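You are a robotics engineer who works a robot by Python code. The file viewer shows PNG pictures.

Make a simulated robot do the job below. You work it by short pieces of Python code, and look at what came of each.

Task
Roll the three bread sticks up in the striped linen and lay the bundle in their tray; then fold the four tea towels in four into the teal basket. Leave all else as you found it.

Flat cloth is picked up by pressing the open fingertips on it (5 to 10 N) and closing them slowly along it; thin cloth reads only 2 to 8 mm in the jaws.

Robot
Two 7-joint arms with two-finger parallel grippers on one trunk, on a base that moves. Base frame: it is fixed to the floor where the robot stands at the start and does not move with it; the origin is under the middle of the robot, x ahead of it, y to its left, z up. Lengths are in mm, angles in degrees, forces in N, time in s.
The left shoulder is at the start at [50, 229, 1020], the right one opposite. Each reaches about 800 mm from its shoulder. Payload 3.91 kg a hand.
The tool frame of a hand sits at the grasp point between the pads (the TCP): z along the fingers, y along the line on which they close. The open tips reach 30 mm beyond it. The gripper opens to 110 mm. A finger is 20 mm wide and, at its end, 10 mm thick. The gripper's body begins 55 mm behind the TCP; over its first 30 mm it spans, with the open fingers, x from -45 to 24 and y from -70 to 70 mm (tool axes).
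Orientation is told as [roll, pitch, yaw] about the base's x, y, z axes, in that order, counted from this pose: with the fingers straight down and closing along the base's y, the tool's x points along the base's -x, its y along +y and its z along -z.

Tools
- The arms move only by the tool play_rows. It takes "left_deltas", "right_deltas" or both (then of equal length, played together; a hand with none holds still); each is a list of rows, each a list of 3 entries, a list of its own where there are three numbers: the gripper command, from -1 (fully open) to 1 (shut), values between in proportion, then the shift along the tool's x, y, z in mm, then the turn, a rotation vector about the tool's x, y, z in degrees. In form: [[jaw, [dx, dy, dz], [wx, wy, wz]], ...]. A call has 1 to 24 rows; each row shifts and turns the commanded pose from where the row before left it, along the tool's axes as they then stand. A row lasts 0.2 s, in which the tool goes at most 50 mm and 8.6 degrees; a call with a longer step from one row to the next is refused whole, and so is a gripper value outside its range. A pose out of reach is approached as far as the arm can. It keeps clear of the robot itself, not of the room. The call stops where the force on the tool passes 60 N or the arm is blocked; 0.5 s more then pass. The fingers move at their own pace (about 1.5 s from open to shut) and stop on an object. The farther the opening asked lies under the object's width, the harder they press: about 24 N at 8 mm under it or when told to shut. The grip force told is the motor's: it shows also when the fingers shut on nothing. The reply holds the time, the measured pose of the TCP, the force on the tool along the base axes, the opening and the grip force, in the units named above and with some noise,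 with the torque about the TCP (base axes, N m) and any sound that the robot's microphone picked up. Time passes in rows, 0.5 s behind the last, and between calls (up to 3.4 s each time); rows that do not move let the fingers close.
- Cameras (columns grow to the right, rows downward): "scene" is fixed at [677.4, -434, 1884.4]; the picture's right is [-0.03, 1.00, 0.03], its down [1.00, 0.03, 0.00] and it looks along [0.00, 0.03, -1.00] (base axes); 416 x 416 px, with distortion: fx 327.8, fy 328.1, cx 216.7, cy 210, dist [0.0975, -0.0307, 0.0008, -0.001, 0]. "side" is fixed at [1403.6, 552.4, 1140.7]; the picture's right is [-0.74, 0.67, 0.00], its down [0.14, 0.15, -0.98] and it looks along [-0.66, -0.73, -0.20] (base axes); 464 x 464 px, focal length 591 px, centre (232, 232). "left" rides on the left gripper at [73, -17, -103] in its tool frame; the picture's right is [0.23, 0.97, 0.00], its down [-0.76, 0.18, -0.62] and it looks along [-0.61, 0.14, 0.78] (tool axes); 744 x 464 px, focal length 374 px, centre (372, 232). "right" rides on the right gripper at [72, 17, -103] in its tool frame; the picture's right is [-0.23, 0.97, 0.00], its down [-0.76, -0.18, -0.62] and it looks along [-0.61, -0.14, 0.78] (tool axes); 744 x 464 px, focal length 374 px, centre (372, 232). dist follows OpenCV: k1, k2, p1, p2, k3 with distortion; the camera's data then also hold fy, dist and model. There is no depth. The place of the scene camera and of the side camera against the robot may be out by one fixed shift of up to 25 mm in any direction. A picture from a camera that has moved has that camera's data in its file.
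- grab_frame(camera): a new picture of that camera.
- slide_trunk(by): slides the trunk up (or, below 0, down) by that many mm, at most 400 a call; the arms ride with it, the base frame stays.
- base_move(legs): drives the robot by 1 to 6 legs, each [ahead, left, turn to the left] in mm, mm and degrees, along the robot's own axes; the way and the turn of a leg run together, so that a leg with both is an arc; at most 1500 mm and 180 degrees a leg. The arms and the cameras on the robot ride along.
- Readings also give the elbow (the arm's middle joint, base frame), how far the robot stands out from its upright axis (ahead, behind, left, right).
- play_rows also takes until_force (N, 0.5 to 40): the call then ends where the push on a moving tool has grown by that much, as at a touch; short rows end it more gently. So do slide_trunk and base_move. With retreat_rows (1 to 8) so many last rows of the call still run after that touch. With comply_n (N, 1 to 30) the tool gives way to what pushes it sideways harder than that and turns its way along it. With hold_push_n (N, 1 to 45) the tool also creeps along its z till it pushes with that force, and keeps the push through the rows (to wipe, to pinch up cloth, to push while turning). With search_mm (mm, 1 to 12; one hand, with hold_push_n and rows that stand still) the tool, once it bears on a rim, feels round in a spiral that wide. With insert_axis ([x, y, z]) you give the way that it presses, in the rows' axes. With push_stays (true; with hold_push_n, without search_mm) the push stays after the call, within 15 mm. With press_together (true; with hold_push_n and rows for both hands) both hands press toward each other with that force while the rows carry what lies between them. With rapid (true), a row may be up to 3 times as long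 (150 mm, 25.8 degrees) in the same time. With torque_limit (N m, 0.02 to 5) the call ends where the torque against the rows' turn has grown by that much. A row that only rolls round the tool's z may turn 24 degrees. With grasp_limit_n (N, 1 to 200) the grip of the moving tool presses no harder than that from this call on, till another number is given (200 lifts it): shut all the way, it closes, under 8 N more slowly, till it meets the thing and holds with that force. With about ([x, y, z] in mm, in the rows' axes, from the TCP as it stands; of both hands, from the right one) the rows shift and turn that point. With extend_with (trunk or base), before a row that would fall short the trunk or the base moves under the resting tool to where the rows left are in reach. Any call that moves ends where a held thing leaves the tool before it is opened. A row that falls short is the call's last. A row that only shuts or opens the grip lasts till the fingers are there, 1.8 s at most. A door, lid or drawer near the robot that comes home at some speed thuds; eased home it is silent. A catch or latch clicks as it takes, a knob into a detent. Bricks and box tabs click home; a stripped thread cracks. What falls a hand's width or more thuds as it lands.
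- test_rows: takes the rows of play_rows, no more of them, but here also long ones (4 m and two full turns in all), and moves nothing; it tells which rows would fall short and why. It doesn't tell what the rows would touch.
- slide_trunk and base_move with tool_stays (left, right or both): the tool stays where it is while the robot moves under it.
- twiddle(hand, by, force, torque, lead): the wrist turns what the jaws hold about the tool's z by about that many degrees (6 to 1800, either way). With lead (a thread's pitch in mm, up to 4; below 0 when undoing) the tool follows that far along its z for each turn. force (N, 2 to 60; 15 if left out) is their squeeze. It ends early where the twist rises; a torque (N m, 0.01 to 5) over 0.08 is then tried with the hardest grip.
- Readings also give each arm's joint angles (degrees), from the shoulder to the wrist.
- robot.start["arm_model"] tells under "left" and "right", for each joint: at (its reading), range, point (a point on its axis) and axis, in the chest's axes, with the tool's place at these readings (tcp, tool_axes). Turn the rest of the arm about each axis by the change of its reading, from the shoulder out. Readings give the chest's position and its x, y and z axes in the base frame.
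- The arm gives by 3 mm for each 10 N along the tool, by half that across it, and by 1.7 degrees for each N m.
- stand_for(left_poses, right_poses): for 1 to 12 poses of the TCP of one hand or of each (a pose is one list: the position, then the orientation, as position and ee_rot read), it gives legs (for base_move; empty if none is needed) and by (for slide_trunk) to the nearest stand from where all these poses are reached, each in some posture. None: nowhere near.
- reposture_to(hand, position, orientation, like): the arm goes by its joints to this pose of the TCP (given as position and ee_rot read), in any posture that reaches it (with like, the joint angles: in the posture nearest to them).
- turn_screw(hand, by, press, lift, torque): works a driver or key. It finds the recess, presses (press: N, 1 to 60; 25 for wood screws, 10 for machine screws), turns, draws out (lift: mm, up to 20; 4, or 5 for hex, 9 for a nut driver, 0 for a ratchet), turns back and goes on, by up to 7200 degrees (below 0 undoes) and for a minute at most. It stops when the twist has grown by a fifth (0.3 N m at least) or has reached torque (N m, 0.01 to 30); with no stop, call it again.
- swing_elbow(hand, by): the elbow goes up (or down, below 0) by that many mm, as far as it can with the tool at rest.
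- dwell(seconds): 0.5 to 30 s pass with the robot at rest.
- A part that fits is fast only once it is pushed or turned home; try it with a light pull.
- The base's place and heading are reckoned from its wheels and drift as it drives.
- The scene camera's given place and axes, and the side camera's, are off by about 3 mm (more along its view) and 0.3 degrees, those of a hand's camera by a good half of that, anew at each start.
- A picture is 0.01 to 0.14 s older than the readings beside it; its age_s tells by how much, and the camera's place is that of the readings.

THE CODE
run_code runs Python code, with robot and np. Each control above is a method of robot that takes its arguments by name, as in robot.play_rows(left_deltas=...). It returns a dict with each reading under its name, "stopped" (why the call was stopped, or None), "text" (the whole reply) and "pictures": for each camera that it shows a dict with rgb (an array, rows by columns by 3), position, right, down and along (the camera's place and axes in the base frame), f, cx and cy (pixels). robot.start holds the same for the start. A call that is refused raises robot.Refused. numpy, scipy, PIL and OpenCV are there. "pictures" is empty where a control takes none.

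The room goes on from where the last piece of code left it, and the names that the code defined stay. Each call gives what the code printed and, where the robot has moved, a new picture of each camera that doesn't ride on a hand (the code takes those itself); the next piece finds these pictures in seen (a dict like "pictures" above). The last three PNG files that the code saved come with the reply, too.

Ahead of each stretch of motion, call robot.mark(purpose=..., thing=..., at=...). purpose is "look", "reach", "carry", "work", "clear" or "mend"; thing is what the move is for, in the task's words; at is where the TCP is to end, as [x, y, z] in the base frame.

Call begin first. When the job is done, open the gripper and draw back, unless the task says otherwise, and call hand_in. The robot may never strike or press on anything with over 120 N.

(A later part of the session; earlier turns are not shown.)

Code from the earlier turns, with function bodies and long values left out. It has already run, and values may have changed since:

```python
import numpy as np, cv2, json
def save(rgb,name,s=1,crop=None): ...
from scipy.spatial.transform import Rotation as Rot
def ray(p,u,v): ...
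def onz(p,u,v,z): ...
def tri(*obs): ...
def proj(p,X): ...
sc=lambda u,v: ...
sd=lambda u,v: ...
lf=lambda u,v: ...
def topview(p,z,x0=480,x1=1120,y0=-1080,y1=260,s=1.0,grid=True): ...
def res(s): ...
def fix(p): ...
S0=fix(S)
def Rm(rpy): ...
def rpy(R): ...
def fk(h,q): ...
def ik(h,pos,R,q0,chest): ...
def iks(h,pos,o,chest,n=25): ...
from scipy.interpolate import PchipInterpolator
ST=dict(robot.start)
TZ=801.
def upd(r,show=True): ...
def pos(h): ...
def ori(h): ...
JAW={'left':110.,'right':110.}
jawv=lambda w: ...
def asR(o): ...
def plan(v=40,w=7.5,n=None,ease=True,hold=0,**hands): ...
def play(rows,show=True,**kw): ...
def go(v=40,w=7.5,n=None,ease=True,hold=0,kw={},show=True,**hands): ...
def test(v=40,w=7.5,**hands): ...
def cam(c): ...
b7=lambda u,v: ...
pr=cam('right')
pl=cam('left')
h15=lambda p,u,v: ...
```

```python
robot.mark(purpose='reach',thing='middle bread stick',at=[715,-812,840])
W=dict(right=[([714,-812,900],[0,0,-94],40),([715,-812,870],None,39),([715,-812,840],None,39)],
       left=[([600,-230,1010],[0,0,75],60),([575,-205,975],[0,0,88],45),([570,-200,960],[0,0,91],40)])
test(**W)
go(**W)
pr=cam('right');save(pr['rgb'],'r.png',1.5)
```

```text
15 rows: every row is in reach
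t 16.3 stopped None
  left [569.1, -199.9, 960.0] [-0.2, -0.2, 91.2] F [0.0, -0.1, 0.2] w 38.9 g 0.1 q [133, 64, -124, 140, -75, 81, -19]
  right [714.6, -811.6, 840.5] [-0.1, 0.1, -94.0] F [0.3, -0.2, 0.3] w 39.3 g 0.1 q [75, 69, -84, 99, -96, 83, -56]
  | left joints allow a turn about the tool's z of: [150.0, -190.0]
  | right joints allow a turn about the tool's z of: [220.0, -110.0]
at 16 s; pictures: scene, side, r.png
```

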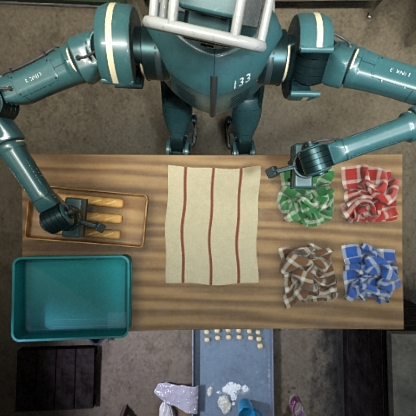

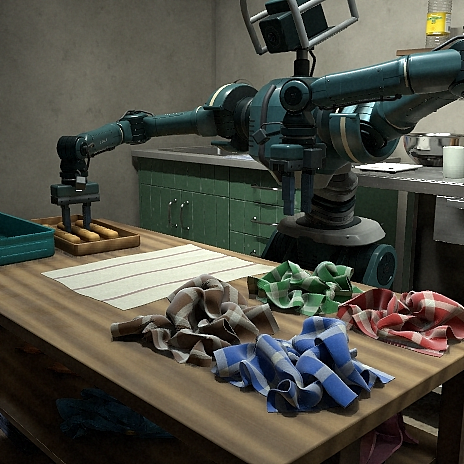

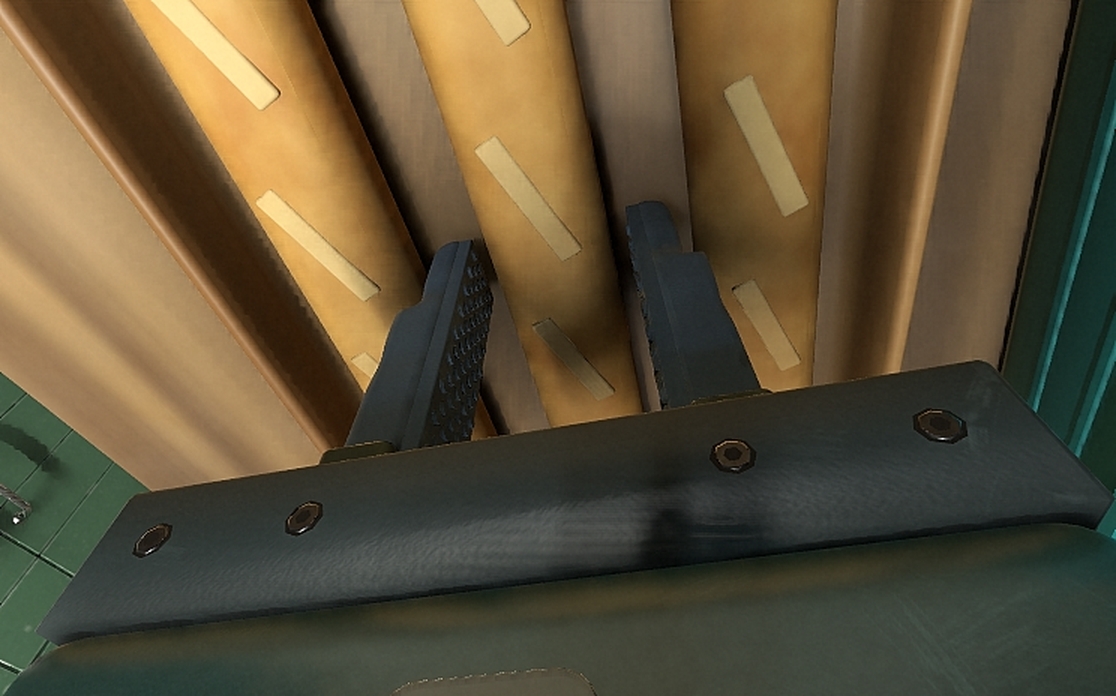

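```python
print('near',[onz(*h15(pr,*x),818)[:2].round(1) for x in [(128,5),(312,5),(355,375),(420,270)]])
print('mid',[onz(*h15(pr,*x),818)[:2].round(1) for x in [(402,5),(566,5),(548,425),(638,410)]])
print('far',[onz(*h15(pr,*x),818)[:2].round(1) for x in [(672,5),(838,5),(692,245),(812,380)]])
for z in (828,831,834): print('rim',z,[onz(*h15(pr,*x),z)[:2].round(1) for x in [(5,10),(325,440),(960,5),(895,365)]])
def grip(w,limit=None,hands=('right',),n=1):
    kw={} if limit is None else dict(grasp_limit_n=limit)
    return play({h+'_deltas':[[jawv(w),[0,0,0],[0,0,0]]]*n for h in hands},**kw)
grip(0,10)
```

```text
near [array([ 652.7, -730.8]), array([ 686.8, -741.2]), array([ 646.4, -828.3]), array([ 680.8, -801.1])]
mid [array([ 703.4, -746.3]), array([ 733.8, -755.6]), array([ 695.1, -865.5]), array([ 724.2, -867.3])]
far [array([ 753.4, -761.6]), array([ 784., -771.]), array([ 749.2, -814.4]), array([ 776.8, -870.1])]
rim 828 [array([ 637.7, -725.7]), array([ 631.5, -842. ]), array([ 801. , -774.9]), array([ 795.3, -860.8])]
rim 831 [array([ 640.3, -726.1]), array([ 634.2, -839.4]), array([ 799.4, -774. ]), array([ 793.8, -857.7])]
rim 834 [array([ 642.9, -726.5]), array([ 636.9, -836.8]), array([ 797.7, -773.1]), array([ 792.3, -854.6])]
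t 17.3 stopped None
  left [569.2, -200.0, 960.2] [-0.2, -0.2, 91.2] F [0.0, 0.0, 0.1] w 38.9 g 0.1 q [133, 64, -124, 140, -75, 81, -19]
  right [714.7, -811.7, 840.8] [-0.1, 0.1, -94.0] F [0.4, -0.1, 0.3] w 29.9 g 8.4 q [75, 69, -84, 99, -96, 83, -56]
  | right joints allow a turn about the tool's z of: [220.0, -110.0]
at 17 s; pictures: scene, side
```

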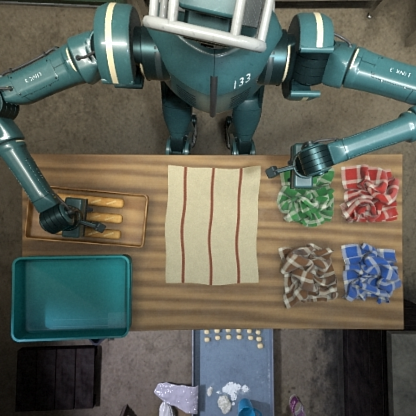

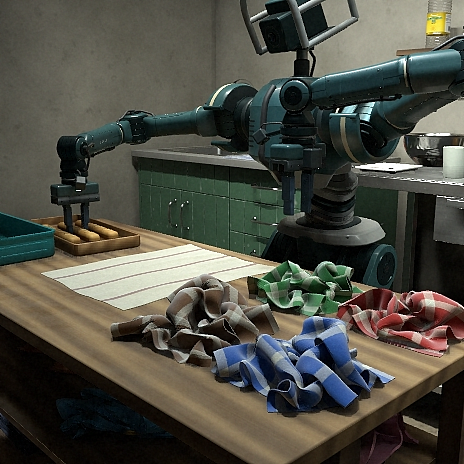

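```python
robot.mark(purpose='carry',thing='middle bread stick',at=[682,-420,838])
go(right=[([714,-805,885],[0,0,-94],None),([698,-620,905],[0,0,-91],None),([682,-428,878],[0,0,-88.7],None),([682,-420,846],None,None)])
go(right=[([682,-420,832],None,None)],n=6,ease=False,kw=dict(until_force=2.5))
pr=cam('right');save(pr['rgb'],'r.png',1.5)
```

```text
t 20.7 stopped None
  left [569.2, -199.8, 960.1] [-0.2, -0.2, 91.2] F [-0.1, 0.1, 0.1] w 38.9 g 0.0 q [133, 64, -124, 140, -74, 81, -20]
  right [682.2, -419.5, 844.7] [0.1, -0.1, -88.5] F [0.1, -0.2, -0.1] w 29.9 g 7.8 q [79, 14, -89, 97, -101, 90, -9]
  | right joints allow a turn about the tool's z of: [190.0, -160.0]
t 22.4 stopped stopped in row 6 (right hand): the force on the tool changed by as much as was asked; the commanded pose now lies on the row's line, as far along as the tool got
  left [569.1, -199.8, 960.1] [-0.2, -0.2, 91.2] F [0.0, 0.2, 0.1] w 38.9 g 0.1 q [133, 64, -124, 140, -74, 81, -20]
  right [682.5, -419.8, 837.3] [0.1, 0.0, -88.5] F [0.1, -0.7, 0.8] w 29.9 g 8.2 q [78, 14, -89, 96, -102, 89, -9]
  | right joints allow a turn about the tool's z of: [190.0, -160.0]
  | stopped in row 6 (right hand): the force on the tool changed by as much as was asked; the commanded pose now lies on the row's line, as far along as the tool got
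at 22 s; pictures: scene, side, r.png
```

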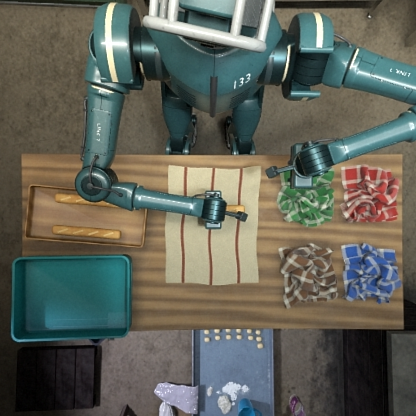

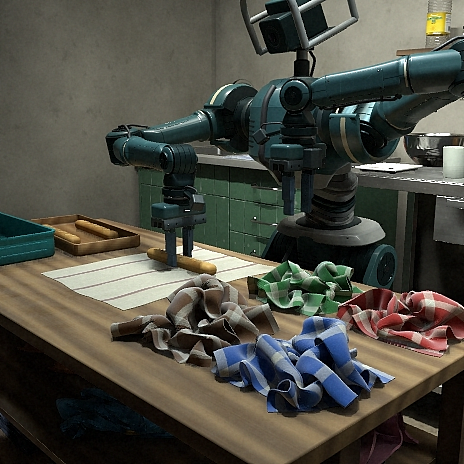

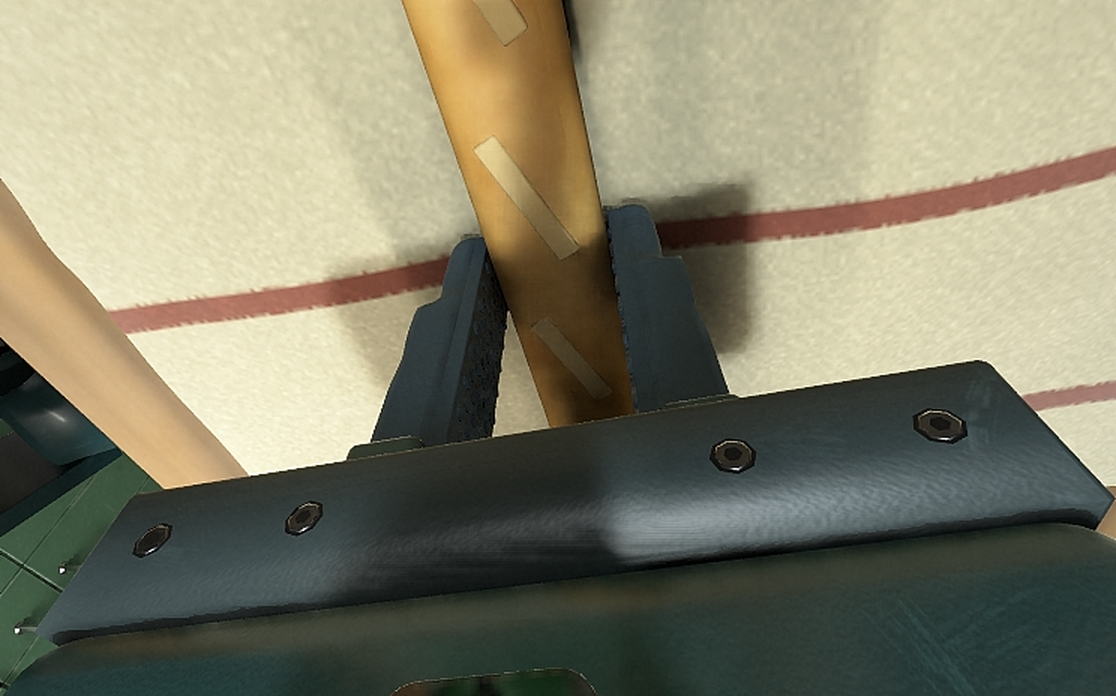

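```python
robot.mark(purpose='clear',thing='middle bread stick',at=[682,-425,875])
grip(38)
robot.mark(purpose='reach',thing='far bread stick',at=[762.5,-816,840])
go(right=[([682.5,-422,875],None,38),([720,-620,905],[0,0,-91],None),([761,-808,890],[0,0,-94],None),([762.3,-816,866],None,None)])
pr=cam('right');save(pr['rgb'],'r.png',1.5)
for z in (818,831):
    im=topview(pr,z,700,830,-900,-740,4)
    c=pos('right')
    for d in (-29,-19,19,29): cv2.line(im,(int((c[1]-10+900)*4),int((c[0]+d-700)*4)),(int((c[1]+10+900)*4),int((c[0]+d+1.4-700)*4)),(0,255,0),1)
    save(im,f't{z}.png')
```

```text
t 22.9 stopped None
  left [569.2, -199.8, 960.2] [-0.2, -0.2, 91.2] F [0.1, 0.2, 0.1] w 38.9 g 0.0 q [133, 64, -124, 140, -74, 81, -20]
  right [682.5, -419.8, 837.3] [0.1, 0.0, -88.5] F [0.2, 0.0, 0.0] w 38.0 g 0.0 q [78, 14, -89, 96, -102, 89, -9]
  | right joints allow a turn about the tool's z of: [190.0, -160.0]
t 26.2 stopped None
  left [569.2, -199.7, 960.2] [-0.2, -0.2, 91.2] F [0.0, 0.2, 0.1] w 38.9 g 0.1 q [133, 64, -124, 140, -74, 81, -20]
  right [760.9, -816.7, 866.2] [-0.2, 0.2, -94.1] F [0.1, 0.1, 0.2] w 38.0 g 0.1 q [78, 62, -81, 88, -96, 88, -61]
  | right joints allow a turn about the tool's z of: [230.0, -110.0]
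at 26 s; pictures: scene, side, r.png, t818.png, t831.png
```

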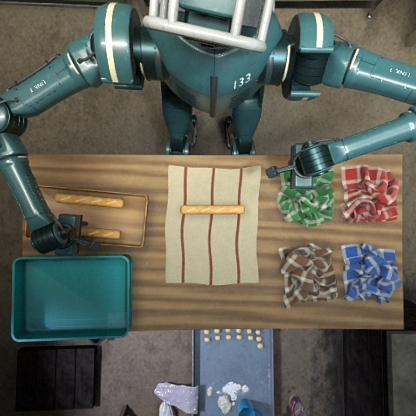

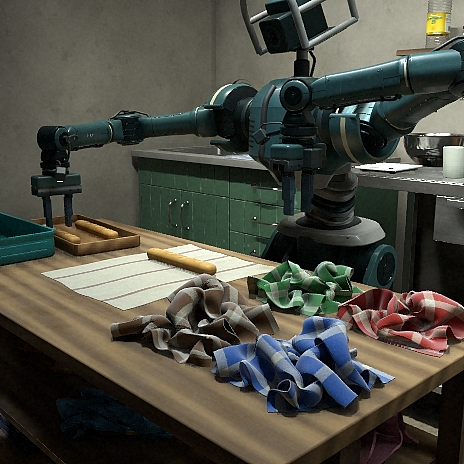

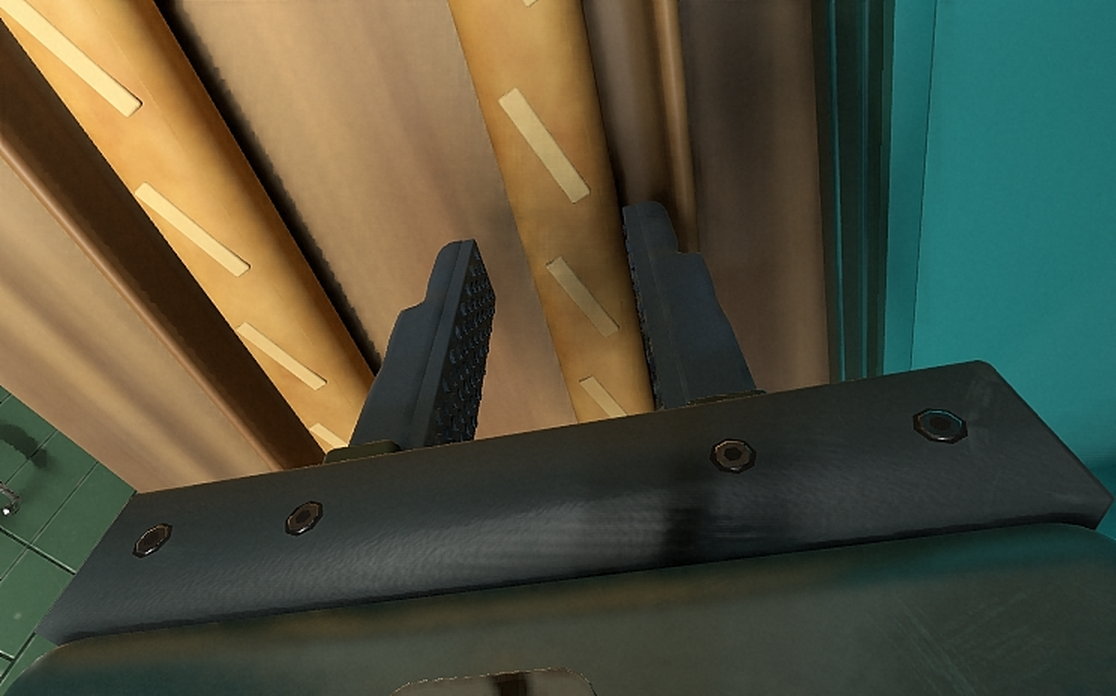

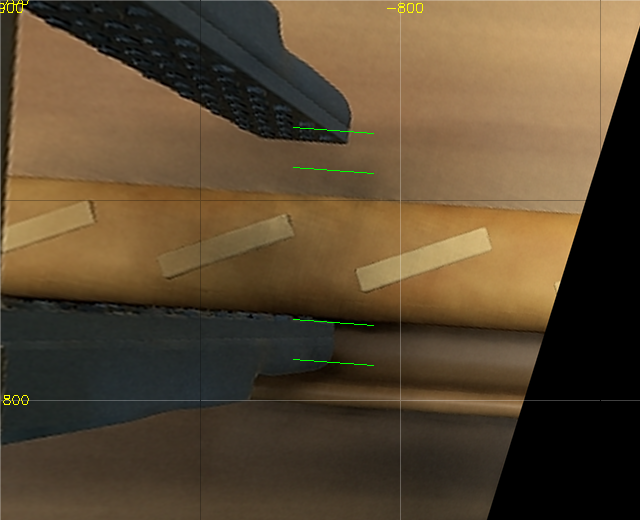

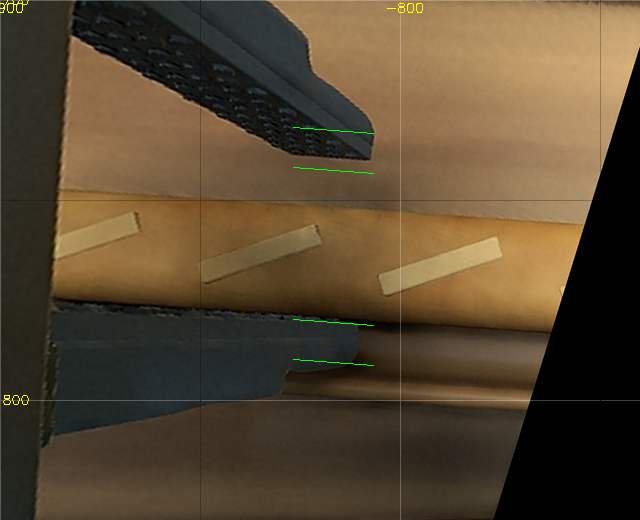

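```python
r=go(right=[([762.3,-816.5,860],None,None),([762.3,-816.5,841.5],None,None)],n=6,ease=False,kw=dict(until_force=4))
if not r['stopped']:
    grip(0,10)
    robot.mark(purpose='carry',thing='far bread stick',at=[725,-420,838])
    go(right=[([760,-812,885],[0,0,-94],None),([742,-620,905],[0,0,-91],None),([726,-426,880],[0,0,-88.6],None),([725,-420,862],None,None)])
    pr=cam('right');save(pr['rgb'],'r.png',1.5)
    im=topview(pr,814,650,780,-500,-340,4);c=pos('right')
    for d in (-25,-15,15,25): cv2.line(im,(int((c[1]-10+500)*4),int((c[0]+d-650)*4)),(int((c[1]+10+500)*4),int((c[0]+d-650)*4)),(0,255,0),1)
    save(im,'t.png')
```

```text
t 27.8 stopped None
  left [569.2, -199.8, 960.1] [-0.2, -0.2, 91.2] F [0.0, 0.2, 0.3] w 38.9 g 0.0 q [133, 64, -124, 140, -75, 81, -20]
  right [762.4, -817.0, 841.6] [-0.2, 0.2, -94.2] F [0.2, -0.1, 0.3] w 38.0 g 0.1 q [76, 62, -84, 86, -96, 84, -61]
  | right joints allow a turn about the tool's z of: [230.0, -110.0]
t 28.7 stopped None
  left [569.2, -199.8, 960.1] [-0.2, -0.2, 91.2] F [-0.1, 0.2, 0.3] w 38.9 g 0.0 q [133, 64, -124, 140, -75, 81, -20]
  right [762.4, -816.8, 841.4] [-0.1, -0.2, -94.2] F [0.1, 0.3, 0.5] w 29.9 g 9.2 q [76, 62, -84, 87, -96, 84, -61]
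  | right joints allow a turn about the tool's z of: [230.0, -110.0]
t 32.0 stopped None
  left [569.2, -199.8, 960.2] [-0.2, -0.2, 91.2] F [-0.1, 0.1, 0.3] w 38.9 g 0.0 q [133, 64, -124, 140, -75, 81, -20]
  right [725.1, -419.9, 863.2] [0.2, 0.3, -88.8] F [0.0, -0.2, -0.3] w 29.8 g 8.5 q [80, 12, -86, 88, -100, 91, -16]
  | right joints allow a turn about the tool's z of: [200.0, -150.0]
at 32 s; pictures: scene, side, r.png, t.png
```

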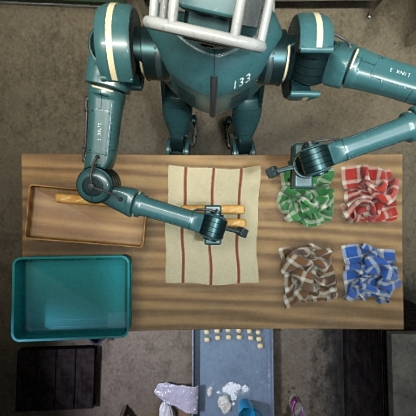

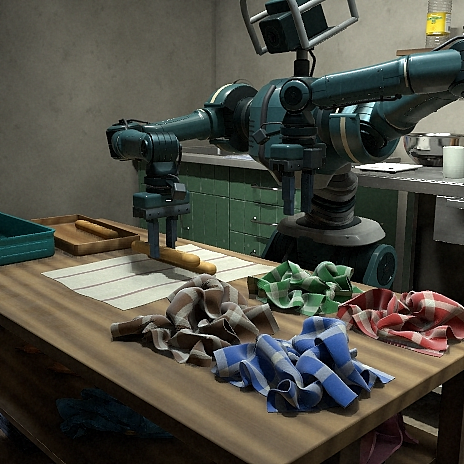

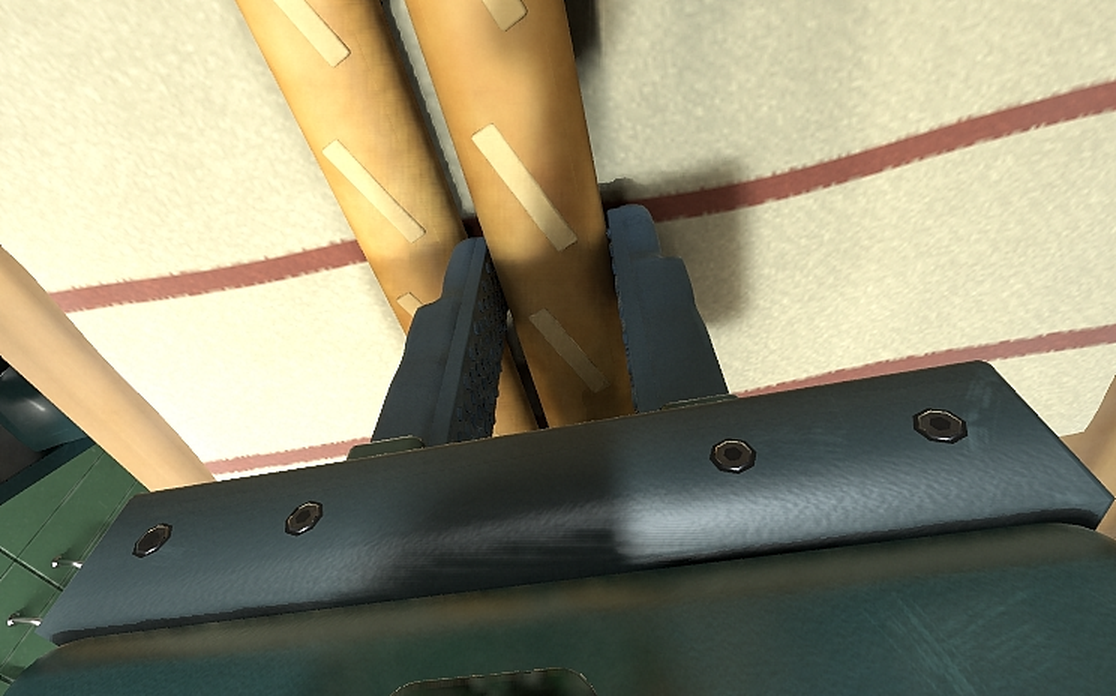

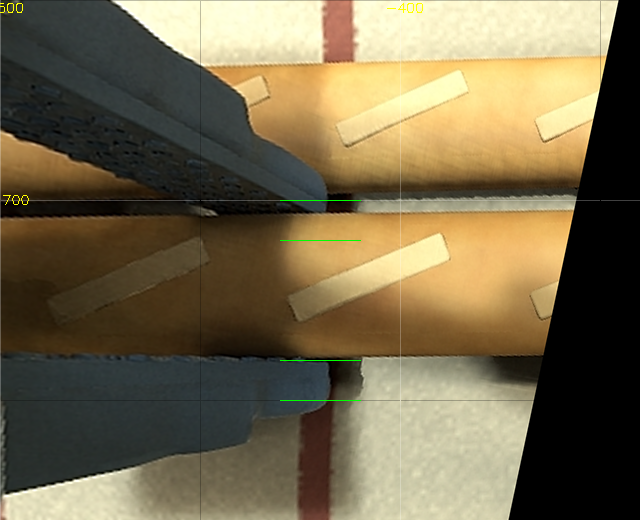

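```python
r=go(right=[([724.5,-420,848],[0,0,-88.4],None),([724.5,-420,838.3],None,None)],n=5,ease=False,kw=dict(until_force=3))
robot.mark(purpose='clear',thing='far bread stick',at=[725,-422,875])
grip(34.5)
robot.mark(purpose='reach',thing='near bread stick',at=[668.5,-809,841])
go(right=[([725,-420,858],None,34.5),([724,-432,885],None,36),([695,-620,905],[0,0,-91],38),([670,-801,890],[0,0,-94],None),([669,-809,866],None,None)])
pr=cam('right');save(pr['rgb'],'r.png',1.5)
for z in (818,831):
    im=topview(pr,z,610,720,-900,-740,4)
    c=pos('right')
    for d in (-29,-19,19,29): cv2.line(im,(int((c[1]-10+900)*4),int((c[0]+d-0.7-610)*4)),(int((c[1]+10+900)*4),int((c[0]+d+.7-610)*4)),(0,255,0),1)
    save(im,f't{z}.png')
```

```text
t 33.4 stopped None
  left [569.3, -199.8, 960.1] [-0.2, -0.2, 91.2] F [0.0, 0.1, 0.1] w 38.9 g 0.0 q [133, 64, -124, 140, -75, 81, -20]
  right [724.2, -419.4, 838.0] [0.2, -0.2, -88.4] F [0.1, -0.2, 0.0] w 29.8 g 8.7 q [78, 11, -88, 87, -102, 89, -17]
  | right joints allow a turn about the tool's z of: [200.0, -150.0]
t 34.2 stopped None
  left [569.2, -199.8, 960.1] [-0.2, -0.2, 91.2] F [0.0, 0.2, 0.2] w 38.9 g 0.1 q [133, 64, -124, 140, -75, 81, -20]
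  right [724.2, -419.8, 838.0] [-0.1, -0.2, -88.4] F [0.2, 0.0, 0.2] w 34.8 g 0.2 q [78, 12, -88, 86, -101, 89, -17]
  | right joints allow a turn about the tool's z of: [200.0, -150.0]
t 37.5 stopped None
  left [569.2, -199.8, 960.2] [-0.2, -0.2, 91.2] F [-0.1, 0.0, 0.1] w 38.9 g 0.0 q [133, 64, -124, 140, -75, 81, -20]
  right [670.3, -810.2, 865.5] [0.0, 0.0, -93.6] F [0.2, 0.1, 0.2] w 37.8 g 0.0 q [74, 77, -80, 111, -95, 86, -53]
  | right joints allow a turn about the tool's z of: [220.0, -120.0]
at 37 s; pictures: scene, side, r.png, t818.png, t831.png
```

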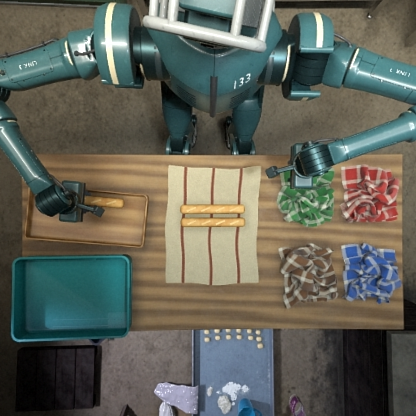

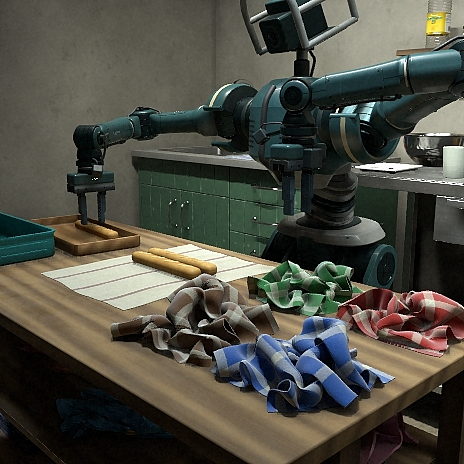

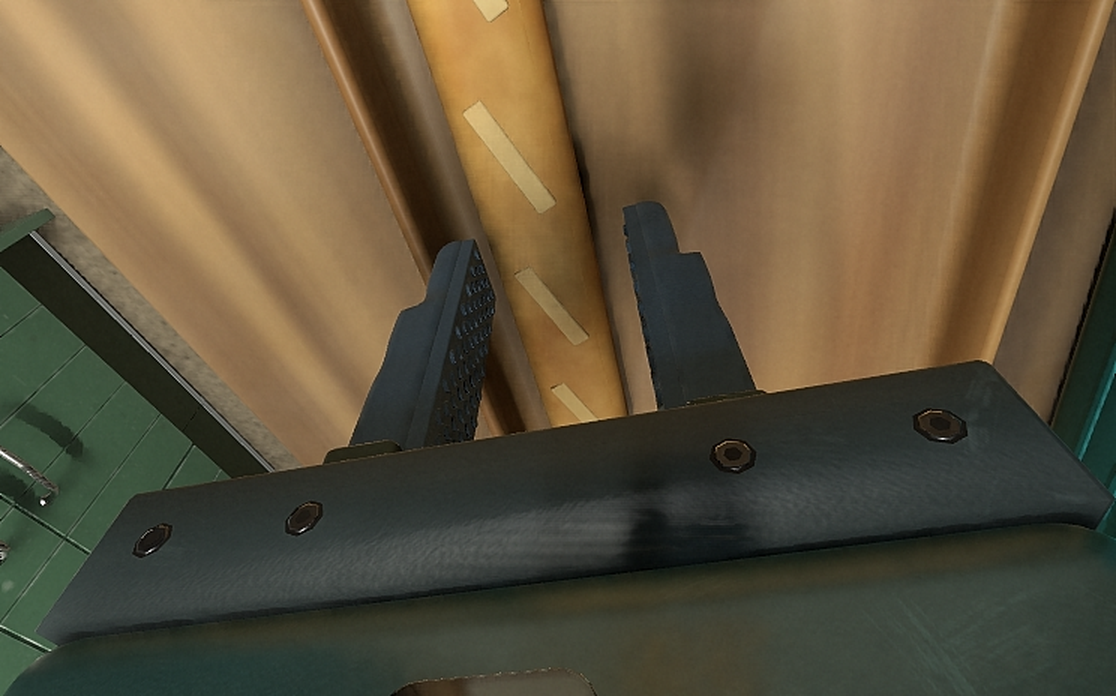

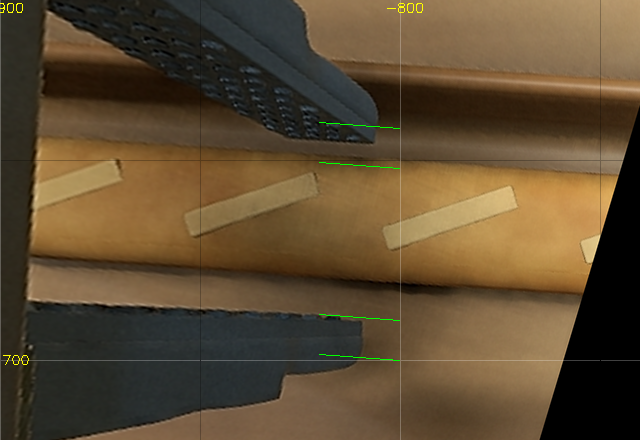

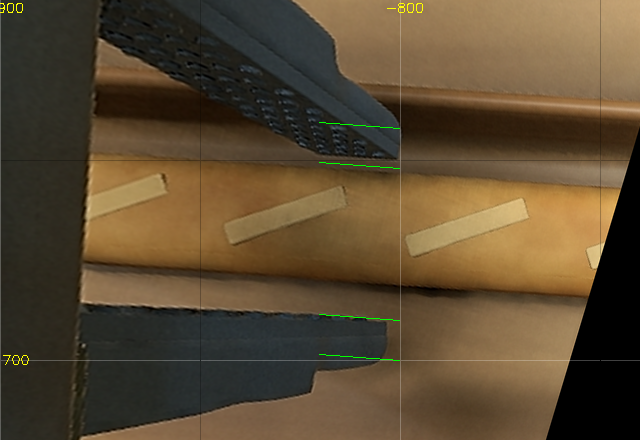

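```python
r=go(right=[([668.8,-809,859],[0,0,-94],None),([668.8,-809,841.5],None,None)],n=6,ease=False,kw=dict(until_force=4))
if not r['stopped']:
    grip(0,10)
    robot.mark(purpose='carry',thing='near bread stick',at=[703.5,-420,860])
    go(right=[([671,-805,885],[0,0,-94],None),([688,-620,915],[0,0,-91],None),([703,-428,895],[0,0,-88.5],None),([703.5,-420,870],None,None)])
    go(right=[([703.5,-420,852],None,None)],n=7,ease=False,kw=dict(until_force=1.5))
    pr=cam('right');save(pr['rgb'],'r.png',1.5)
    save(cam('side')['rgb'],'s.png',5,(100,220,260,300))
```

```text
t 39.2 stopped None
  left [569.2, -199.8, 960.1] [-0.2, -0.2, 91.2] F [-0.1, 0.0, 0.2] w 38.9 g 0.1 q [133, 64, -124, 140, -75, 81, -20]
  right [668.7, -808.3, 841.4] [0.1, 0.0, -94.1] F [0.3, 0.1, -0.1] w 37.8 g 0.1 q [71, 76, -81, 110, -98, 82, -52]
  | right joints allow a turn about the tool's z of: [220.0, -120.0]
t 40.2 stopped None
  left [569.2, -199.8, 960.1] [-0.2, -0.2, 91.2] F [0.1, 0.1, 0.3] w 38.9 g 0.0 q [133, 64, -124, 140, -75, 81, -20]
  right [668.6, -808.3, 841.4] [0.1, 0.0, -94.1] F [0.3, 0.1, 0.0] w 29.8 g 9.4 q [71, 76, -81, 110, -98, 82, -52]
  | right joints allow a turn about the tool's z of: [220.0, -120.0]
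t 43.5 stopped None
  left [569.2, -199.8, 960.2] [-0.2, -0.2, 91.2] F [0.1, 0.0, 0.0] w 38.9 g 0.0 q [133, 64, -124, 140, -74, 81, -20]
  right [704.5, -419.9, 870.5] [-0.2, 0.3, -88.5] F [0.1, 0.2, -0.1] w 29.8 g 9.1 q [81, 13, -86, 92, -99, 92, -13]
  | right joints allow a turn about the tool's z of: [190.0, -160.0]
t 45.1 stopped stopped in row 6 (right hand): the force on the tool changed by as much as was asked; the commanded pose now lies on the row's line, as far along as the tool got
  left [569.2, -199.8, 960.1] [-0.2, -0.2, 91.2] F [0.2, -0.1, 0.1] w 38.9 g 0.0 q [133, 64, -124, 140, -74, 81, -20]
  right [703.9, -419.4, 859.7] [-0.2, -0.2, -88.5] F [0.4, 0.0, -0.1] w 29.8 g 8.9 q [80, 13, -87, 92, -100, 91, -13]
  | right joints allow a turn about the tool's z of: [190.0, -160.0]
  | stopped in row 6 (right hand): the force on the tool changed by as much as was asked; the commanded pose now lies on the row's line, as far along as the tool got
at 45 s; pictures: scene, side, r.png, s.png
```

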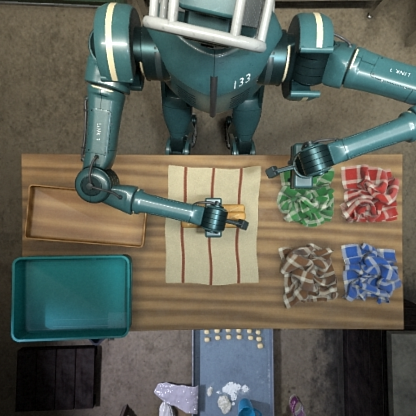

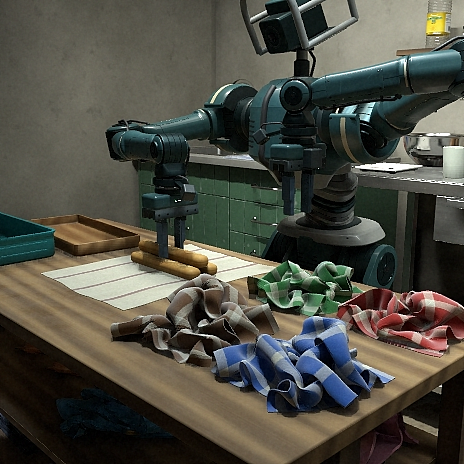

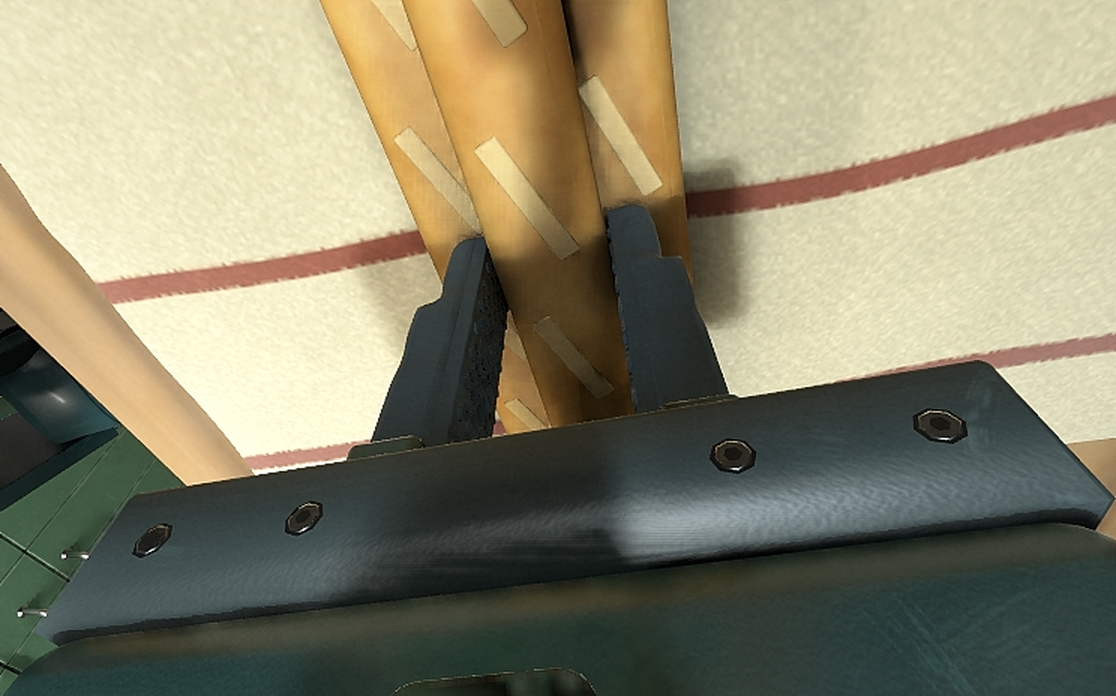

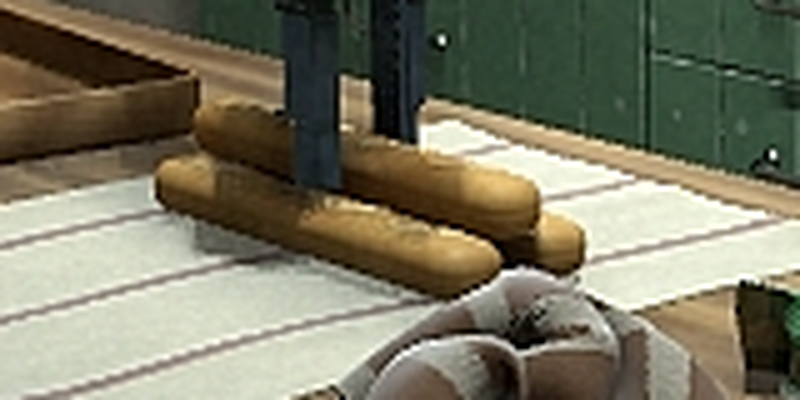

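```python
robot.mark(purpose='clear',thing='near bread stick',at=[700,-425,895])
grip(38)
robot.mark(purpose='reach',thing='near hem of the linen',at=[573,-545,845])
W=dict(right=[([702,-423,898],None,38),([620,-510,895],[0,0,-88.7],38),([573,-545,856],None,38)],
       left=[([570,-215,950],None,38),([571,-270,905],[0,0,91.3],38),([571,-291,856],None,38)])
test(**W);go(**W)
pr=cam('right');pl=cam('left')
def fingers(im,h,x0,y0,s,w=None):
    c=pos(h);R=ori(h);w=w or ST[h+'_width']
    for sg in(-1,1):
        q=[c+R@np.array([a,sg*(w/2+b),30]) for a,b in[(-10,0),(10,0),(10,10),(-10,10)]]
        cv2.polylines(im,[np.array([[(p[1]-y0)*s,(p[0]-x0)*s] for p in q],np.int32)],True,(0,255,0),1)
    return im
def local(p,h,z=802,r=90,s=4):
    c=pos(h)+ori(h)[:,2]*30;x0=round(c[0]-r);y0=round(c[1]-r)
    return fingers(topview(p,z,x0,x0+2*r,y0,y0+2*r,s),h,x0,y0,s)
save(np.hstack([local(pr,'right'),local(pl,'left')]),'t.png')
```

```text
t 45.8 stopped None
  left [569.2, -199.8, 960.1] [-0.2, -0.2, 91.2] F [0.2, 0.1, 0.0] w 38.9 g 0.1 q [133, 64, -124, 140, -74, 81, -20]
  right [703.9, -419.4, 860.0] [-0.2, -0.2, -88.5] F [0.4, 0.0, 0.3] w 37.8 g 0.0 q [80, 13, -87, 92, -100, 91, -13]
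  | right joints allow a turn about the tool's z of: [190.0, -160.0]
8 rows: every row is in reach
t 47.7 stopped None
  left [570.3, -291.0, 855.7] [0.0, 0.0, 91.2] F [0.0, 0.1, 0.2] w 38.9 g 0.1 q [113, 38, -126, 136, -93, 62, 5]
  right [572.8, -544.8, 855.5] [0.3, 0.3, -89.0] F [0.2, 0.0, 0.2] w 37.8 g 0.2 q [76, 40, -88, 134, -103, 92, 1]
  | left joints allow a turn about the tool's z of: [170.0, -160.0]
  | right joints allow a turn about the tool's z of: [180.0, -170.0]
at 48 s; pictures: scene, side, t.png
```

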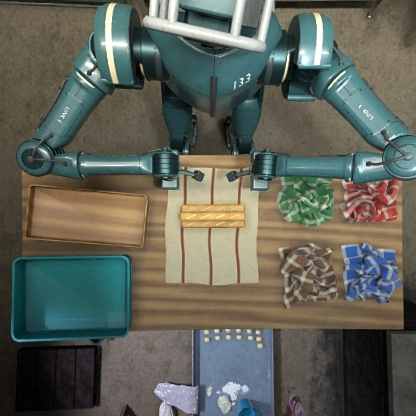

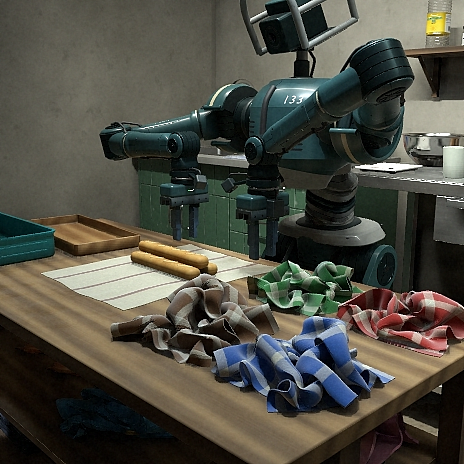

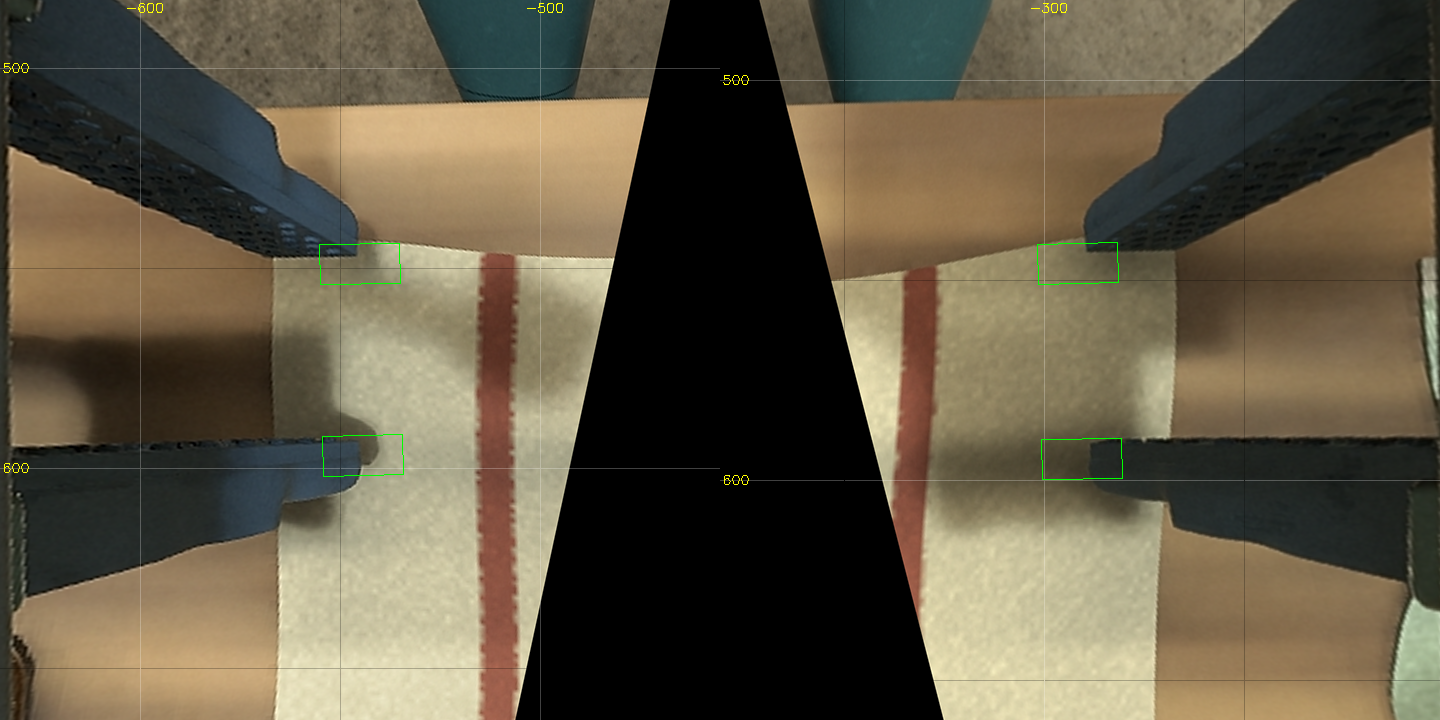

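```python
def pinch(spec,N=7,pre=3,step=5.5,end=0):
    """spec: hand -> base-frame vector that the TCP shifts by during the closing"""
    rows={};n=max(int(np.ceil((JAW[h]-10)/step)) for h in spec)
    for h,sh in spec.items():
        w0=JAW[h];d=ori(h).T@np.array(sh,float);ws=list(np.linspace(w0,10,n+1)[1:])+[end];prev=w0
        rr=[[jawv(w0),[0,0,0],[0,0,0]]]*pre
        for w in ws:
            rr.append([jawv(w),(d*(prev-w)/w0).round(3).tolist(),[0,0,0]]);prev=w
        rr+=[[jawv(end),[0,0,0],[0,0,0]]]*2
        rows[h+'_deltas']=rr
    return play(rows,hold_push_n=N,grasp_limit_n=200)
robot.mark(purpose='reach',thing='near hem of the linen',at=[571,-545,831])
go(right=[([571,-545,834.5],[0,0,-89],None)],left=[([569.5,-291,834.5],[0,0,91],None)],n=3,show=False)
pinch(dict(right=[16,0,0],left=[16,0,0]),pre=4)
pr=cam('right');pl=cam('left');save(np.vstack([pr['rgb'],pl['rgb']]),'h.png',1.3)
```

```text
t 51.6 stopped None
  left [585.6, -291.0, 830.9] [-0.1, 0.3, 90.9] F [-1.7, -0.9, 6.2] w 4.5 g 6.5 q [108, 37, -127, 132, -97, 61, 3]
  right [586.3, -545.0, 832.9] [-0.1, 0.0, -88.8] F [-1.2, 1.0, 5.7] w 7.7 g 16.4 q [74, 40, -90, 130, -106, 90, -2]
  | left joints allow a turn about the tool's z of: [170.0, -170.0]
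  | right joints allow a turn about the tool's z of: [180.0, -170.0]
at 52 s; pictures: scene, side, h.png
```

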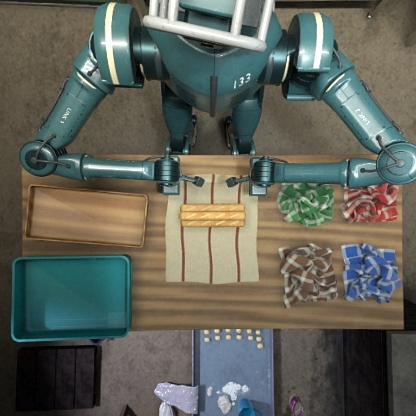

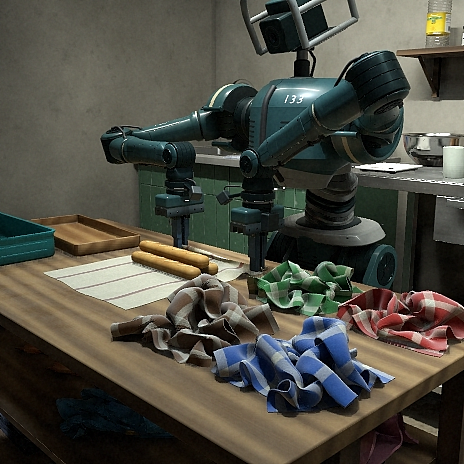

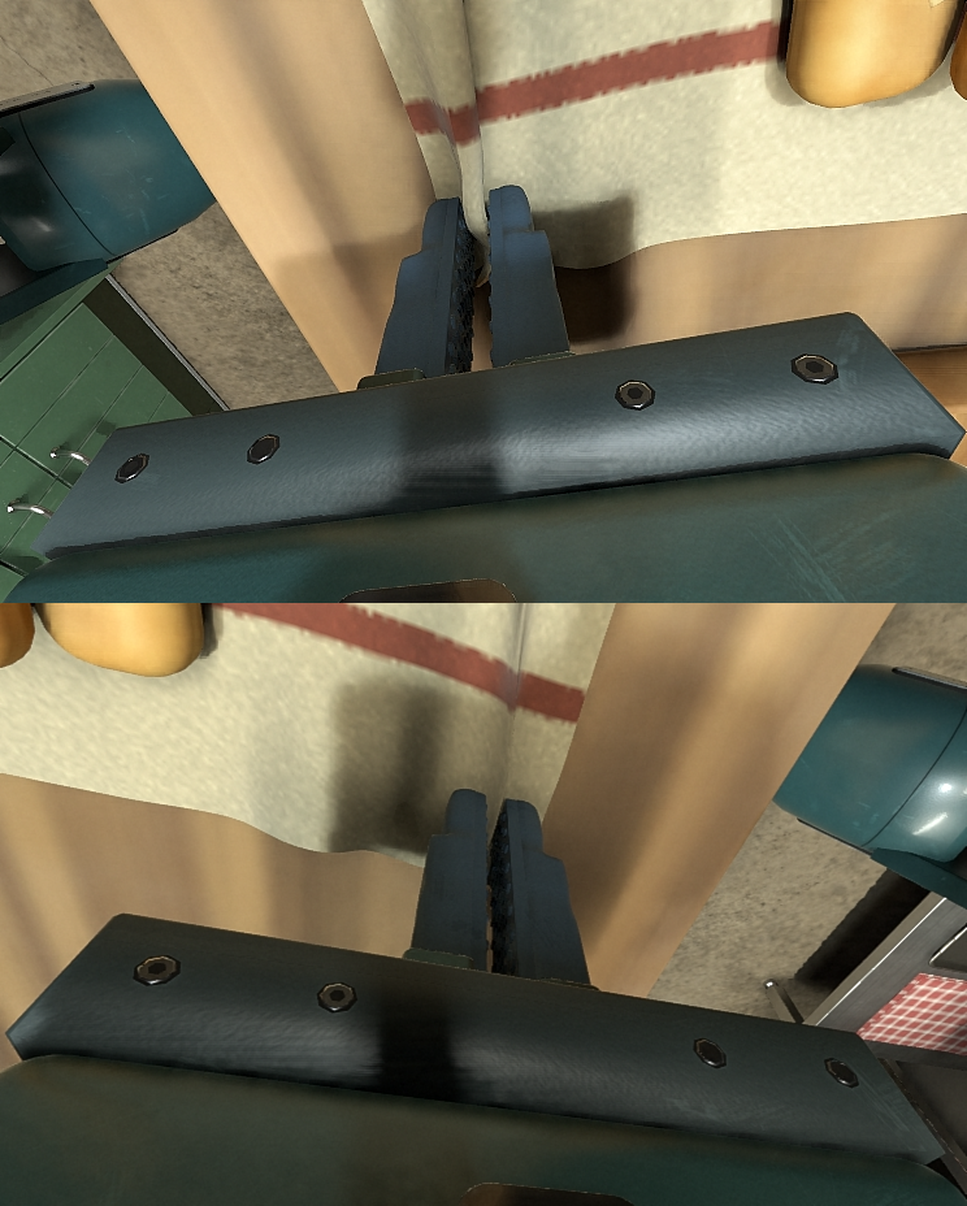

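```python
robot.mark(purpose='work',thing='striped linen: turn the near hem over the sticks',at=[712,-545,888])
arc=[(592,822),(608,846),(645,873),(690,873),(712,859)]
go(v=20,right=[([x+1,-545,z+30],None,0) for x,z in arc],left=[([x-2,-291,z+29],None,0) for x,z in arc])
def look(hands=True,sidecrop=(30,190,330,340)):
    global pr,pl,ps,pd
    pr=cam('right');pl=cam('left');ps=cam('scene');pd=cam('side')
    if hands: save(np.vstack([pr['rgb'],pl['rgb']]),'h.png',1.3)
    if sidecrop: save(pd['rgb'],'s.png',4,sidecrop)
look()
```

```text
t 54.3 stopped None
  left [710.0, -290.8, 885.7] [-0.2, -0.1, 91.0] F [-0.2, -0.5, 0.1] w 2.2 g 24.2 q [110, 34, -120, 107, -79, 68, -22]
  right [714.0, -544.7, 886.0] [-0.1, -0.1, -88.9] F [0.1, 0.9, 0.1] w 7.4 g 15.8 q [81, 34, -83, 104, -97, 94, -22]
  | left joints allow a turn about the tool's z of: [150.0, -200.0]
  | right joints allow a turn about the tool's z of: [200.0, -150.0]
at 54 s; pictures: scene, side, h.png, s.png
```

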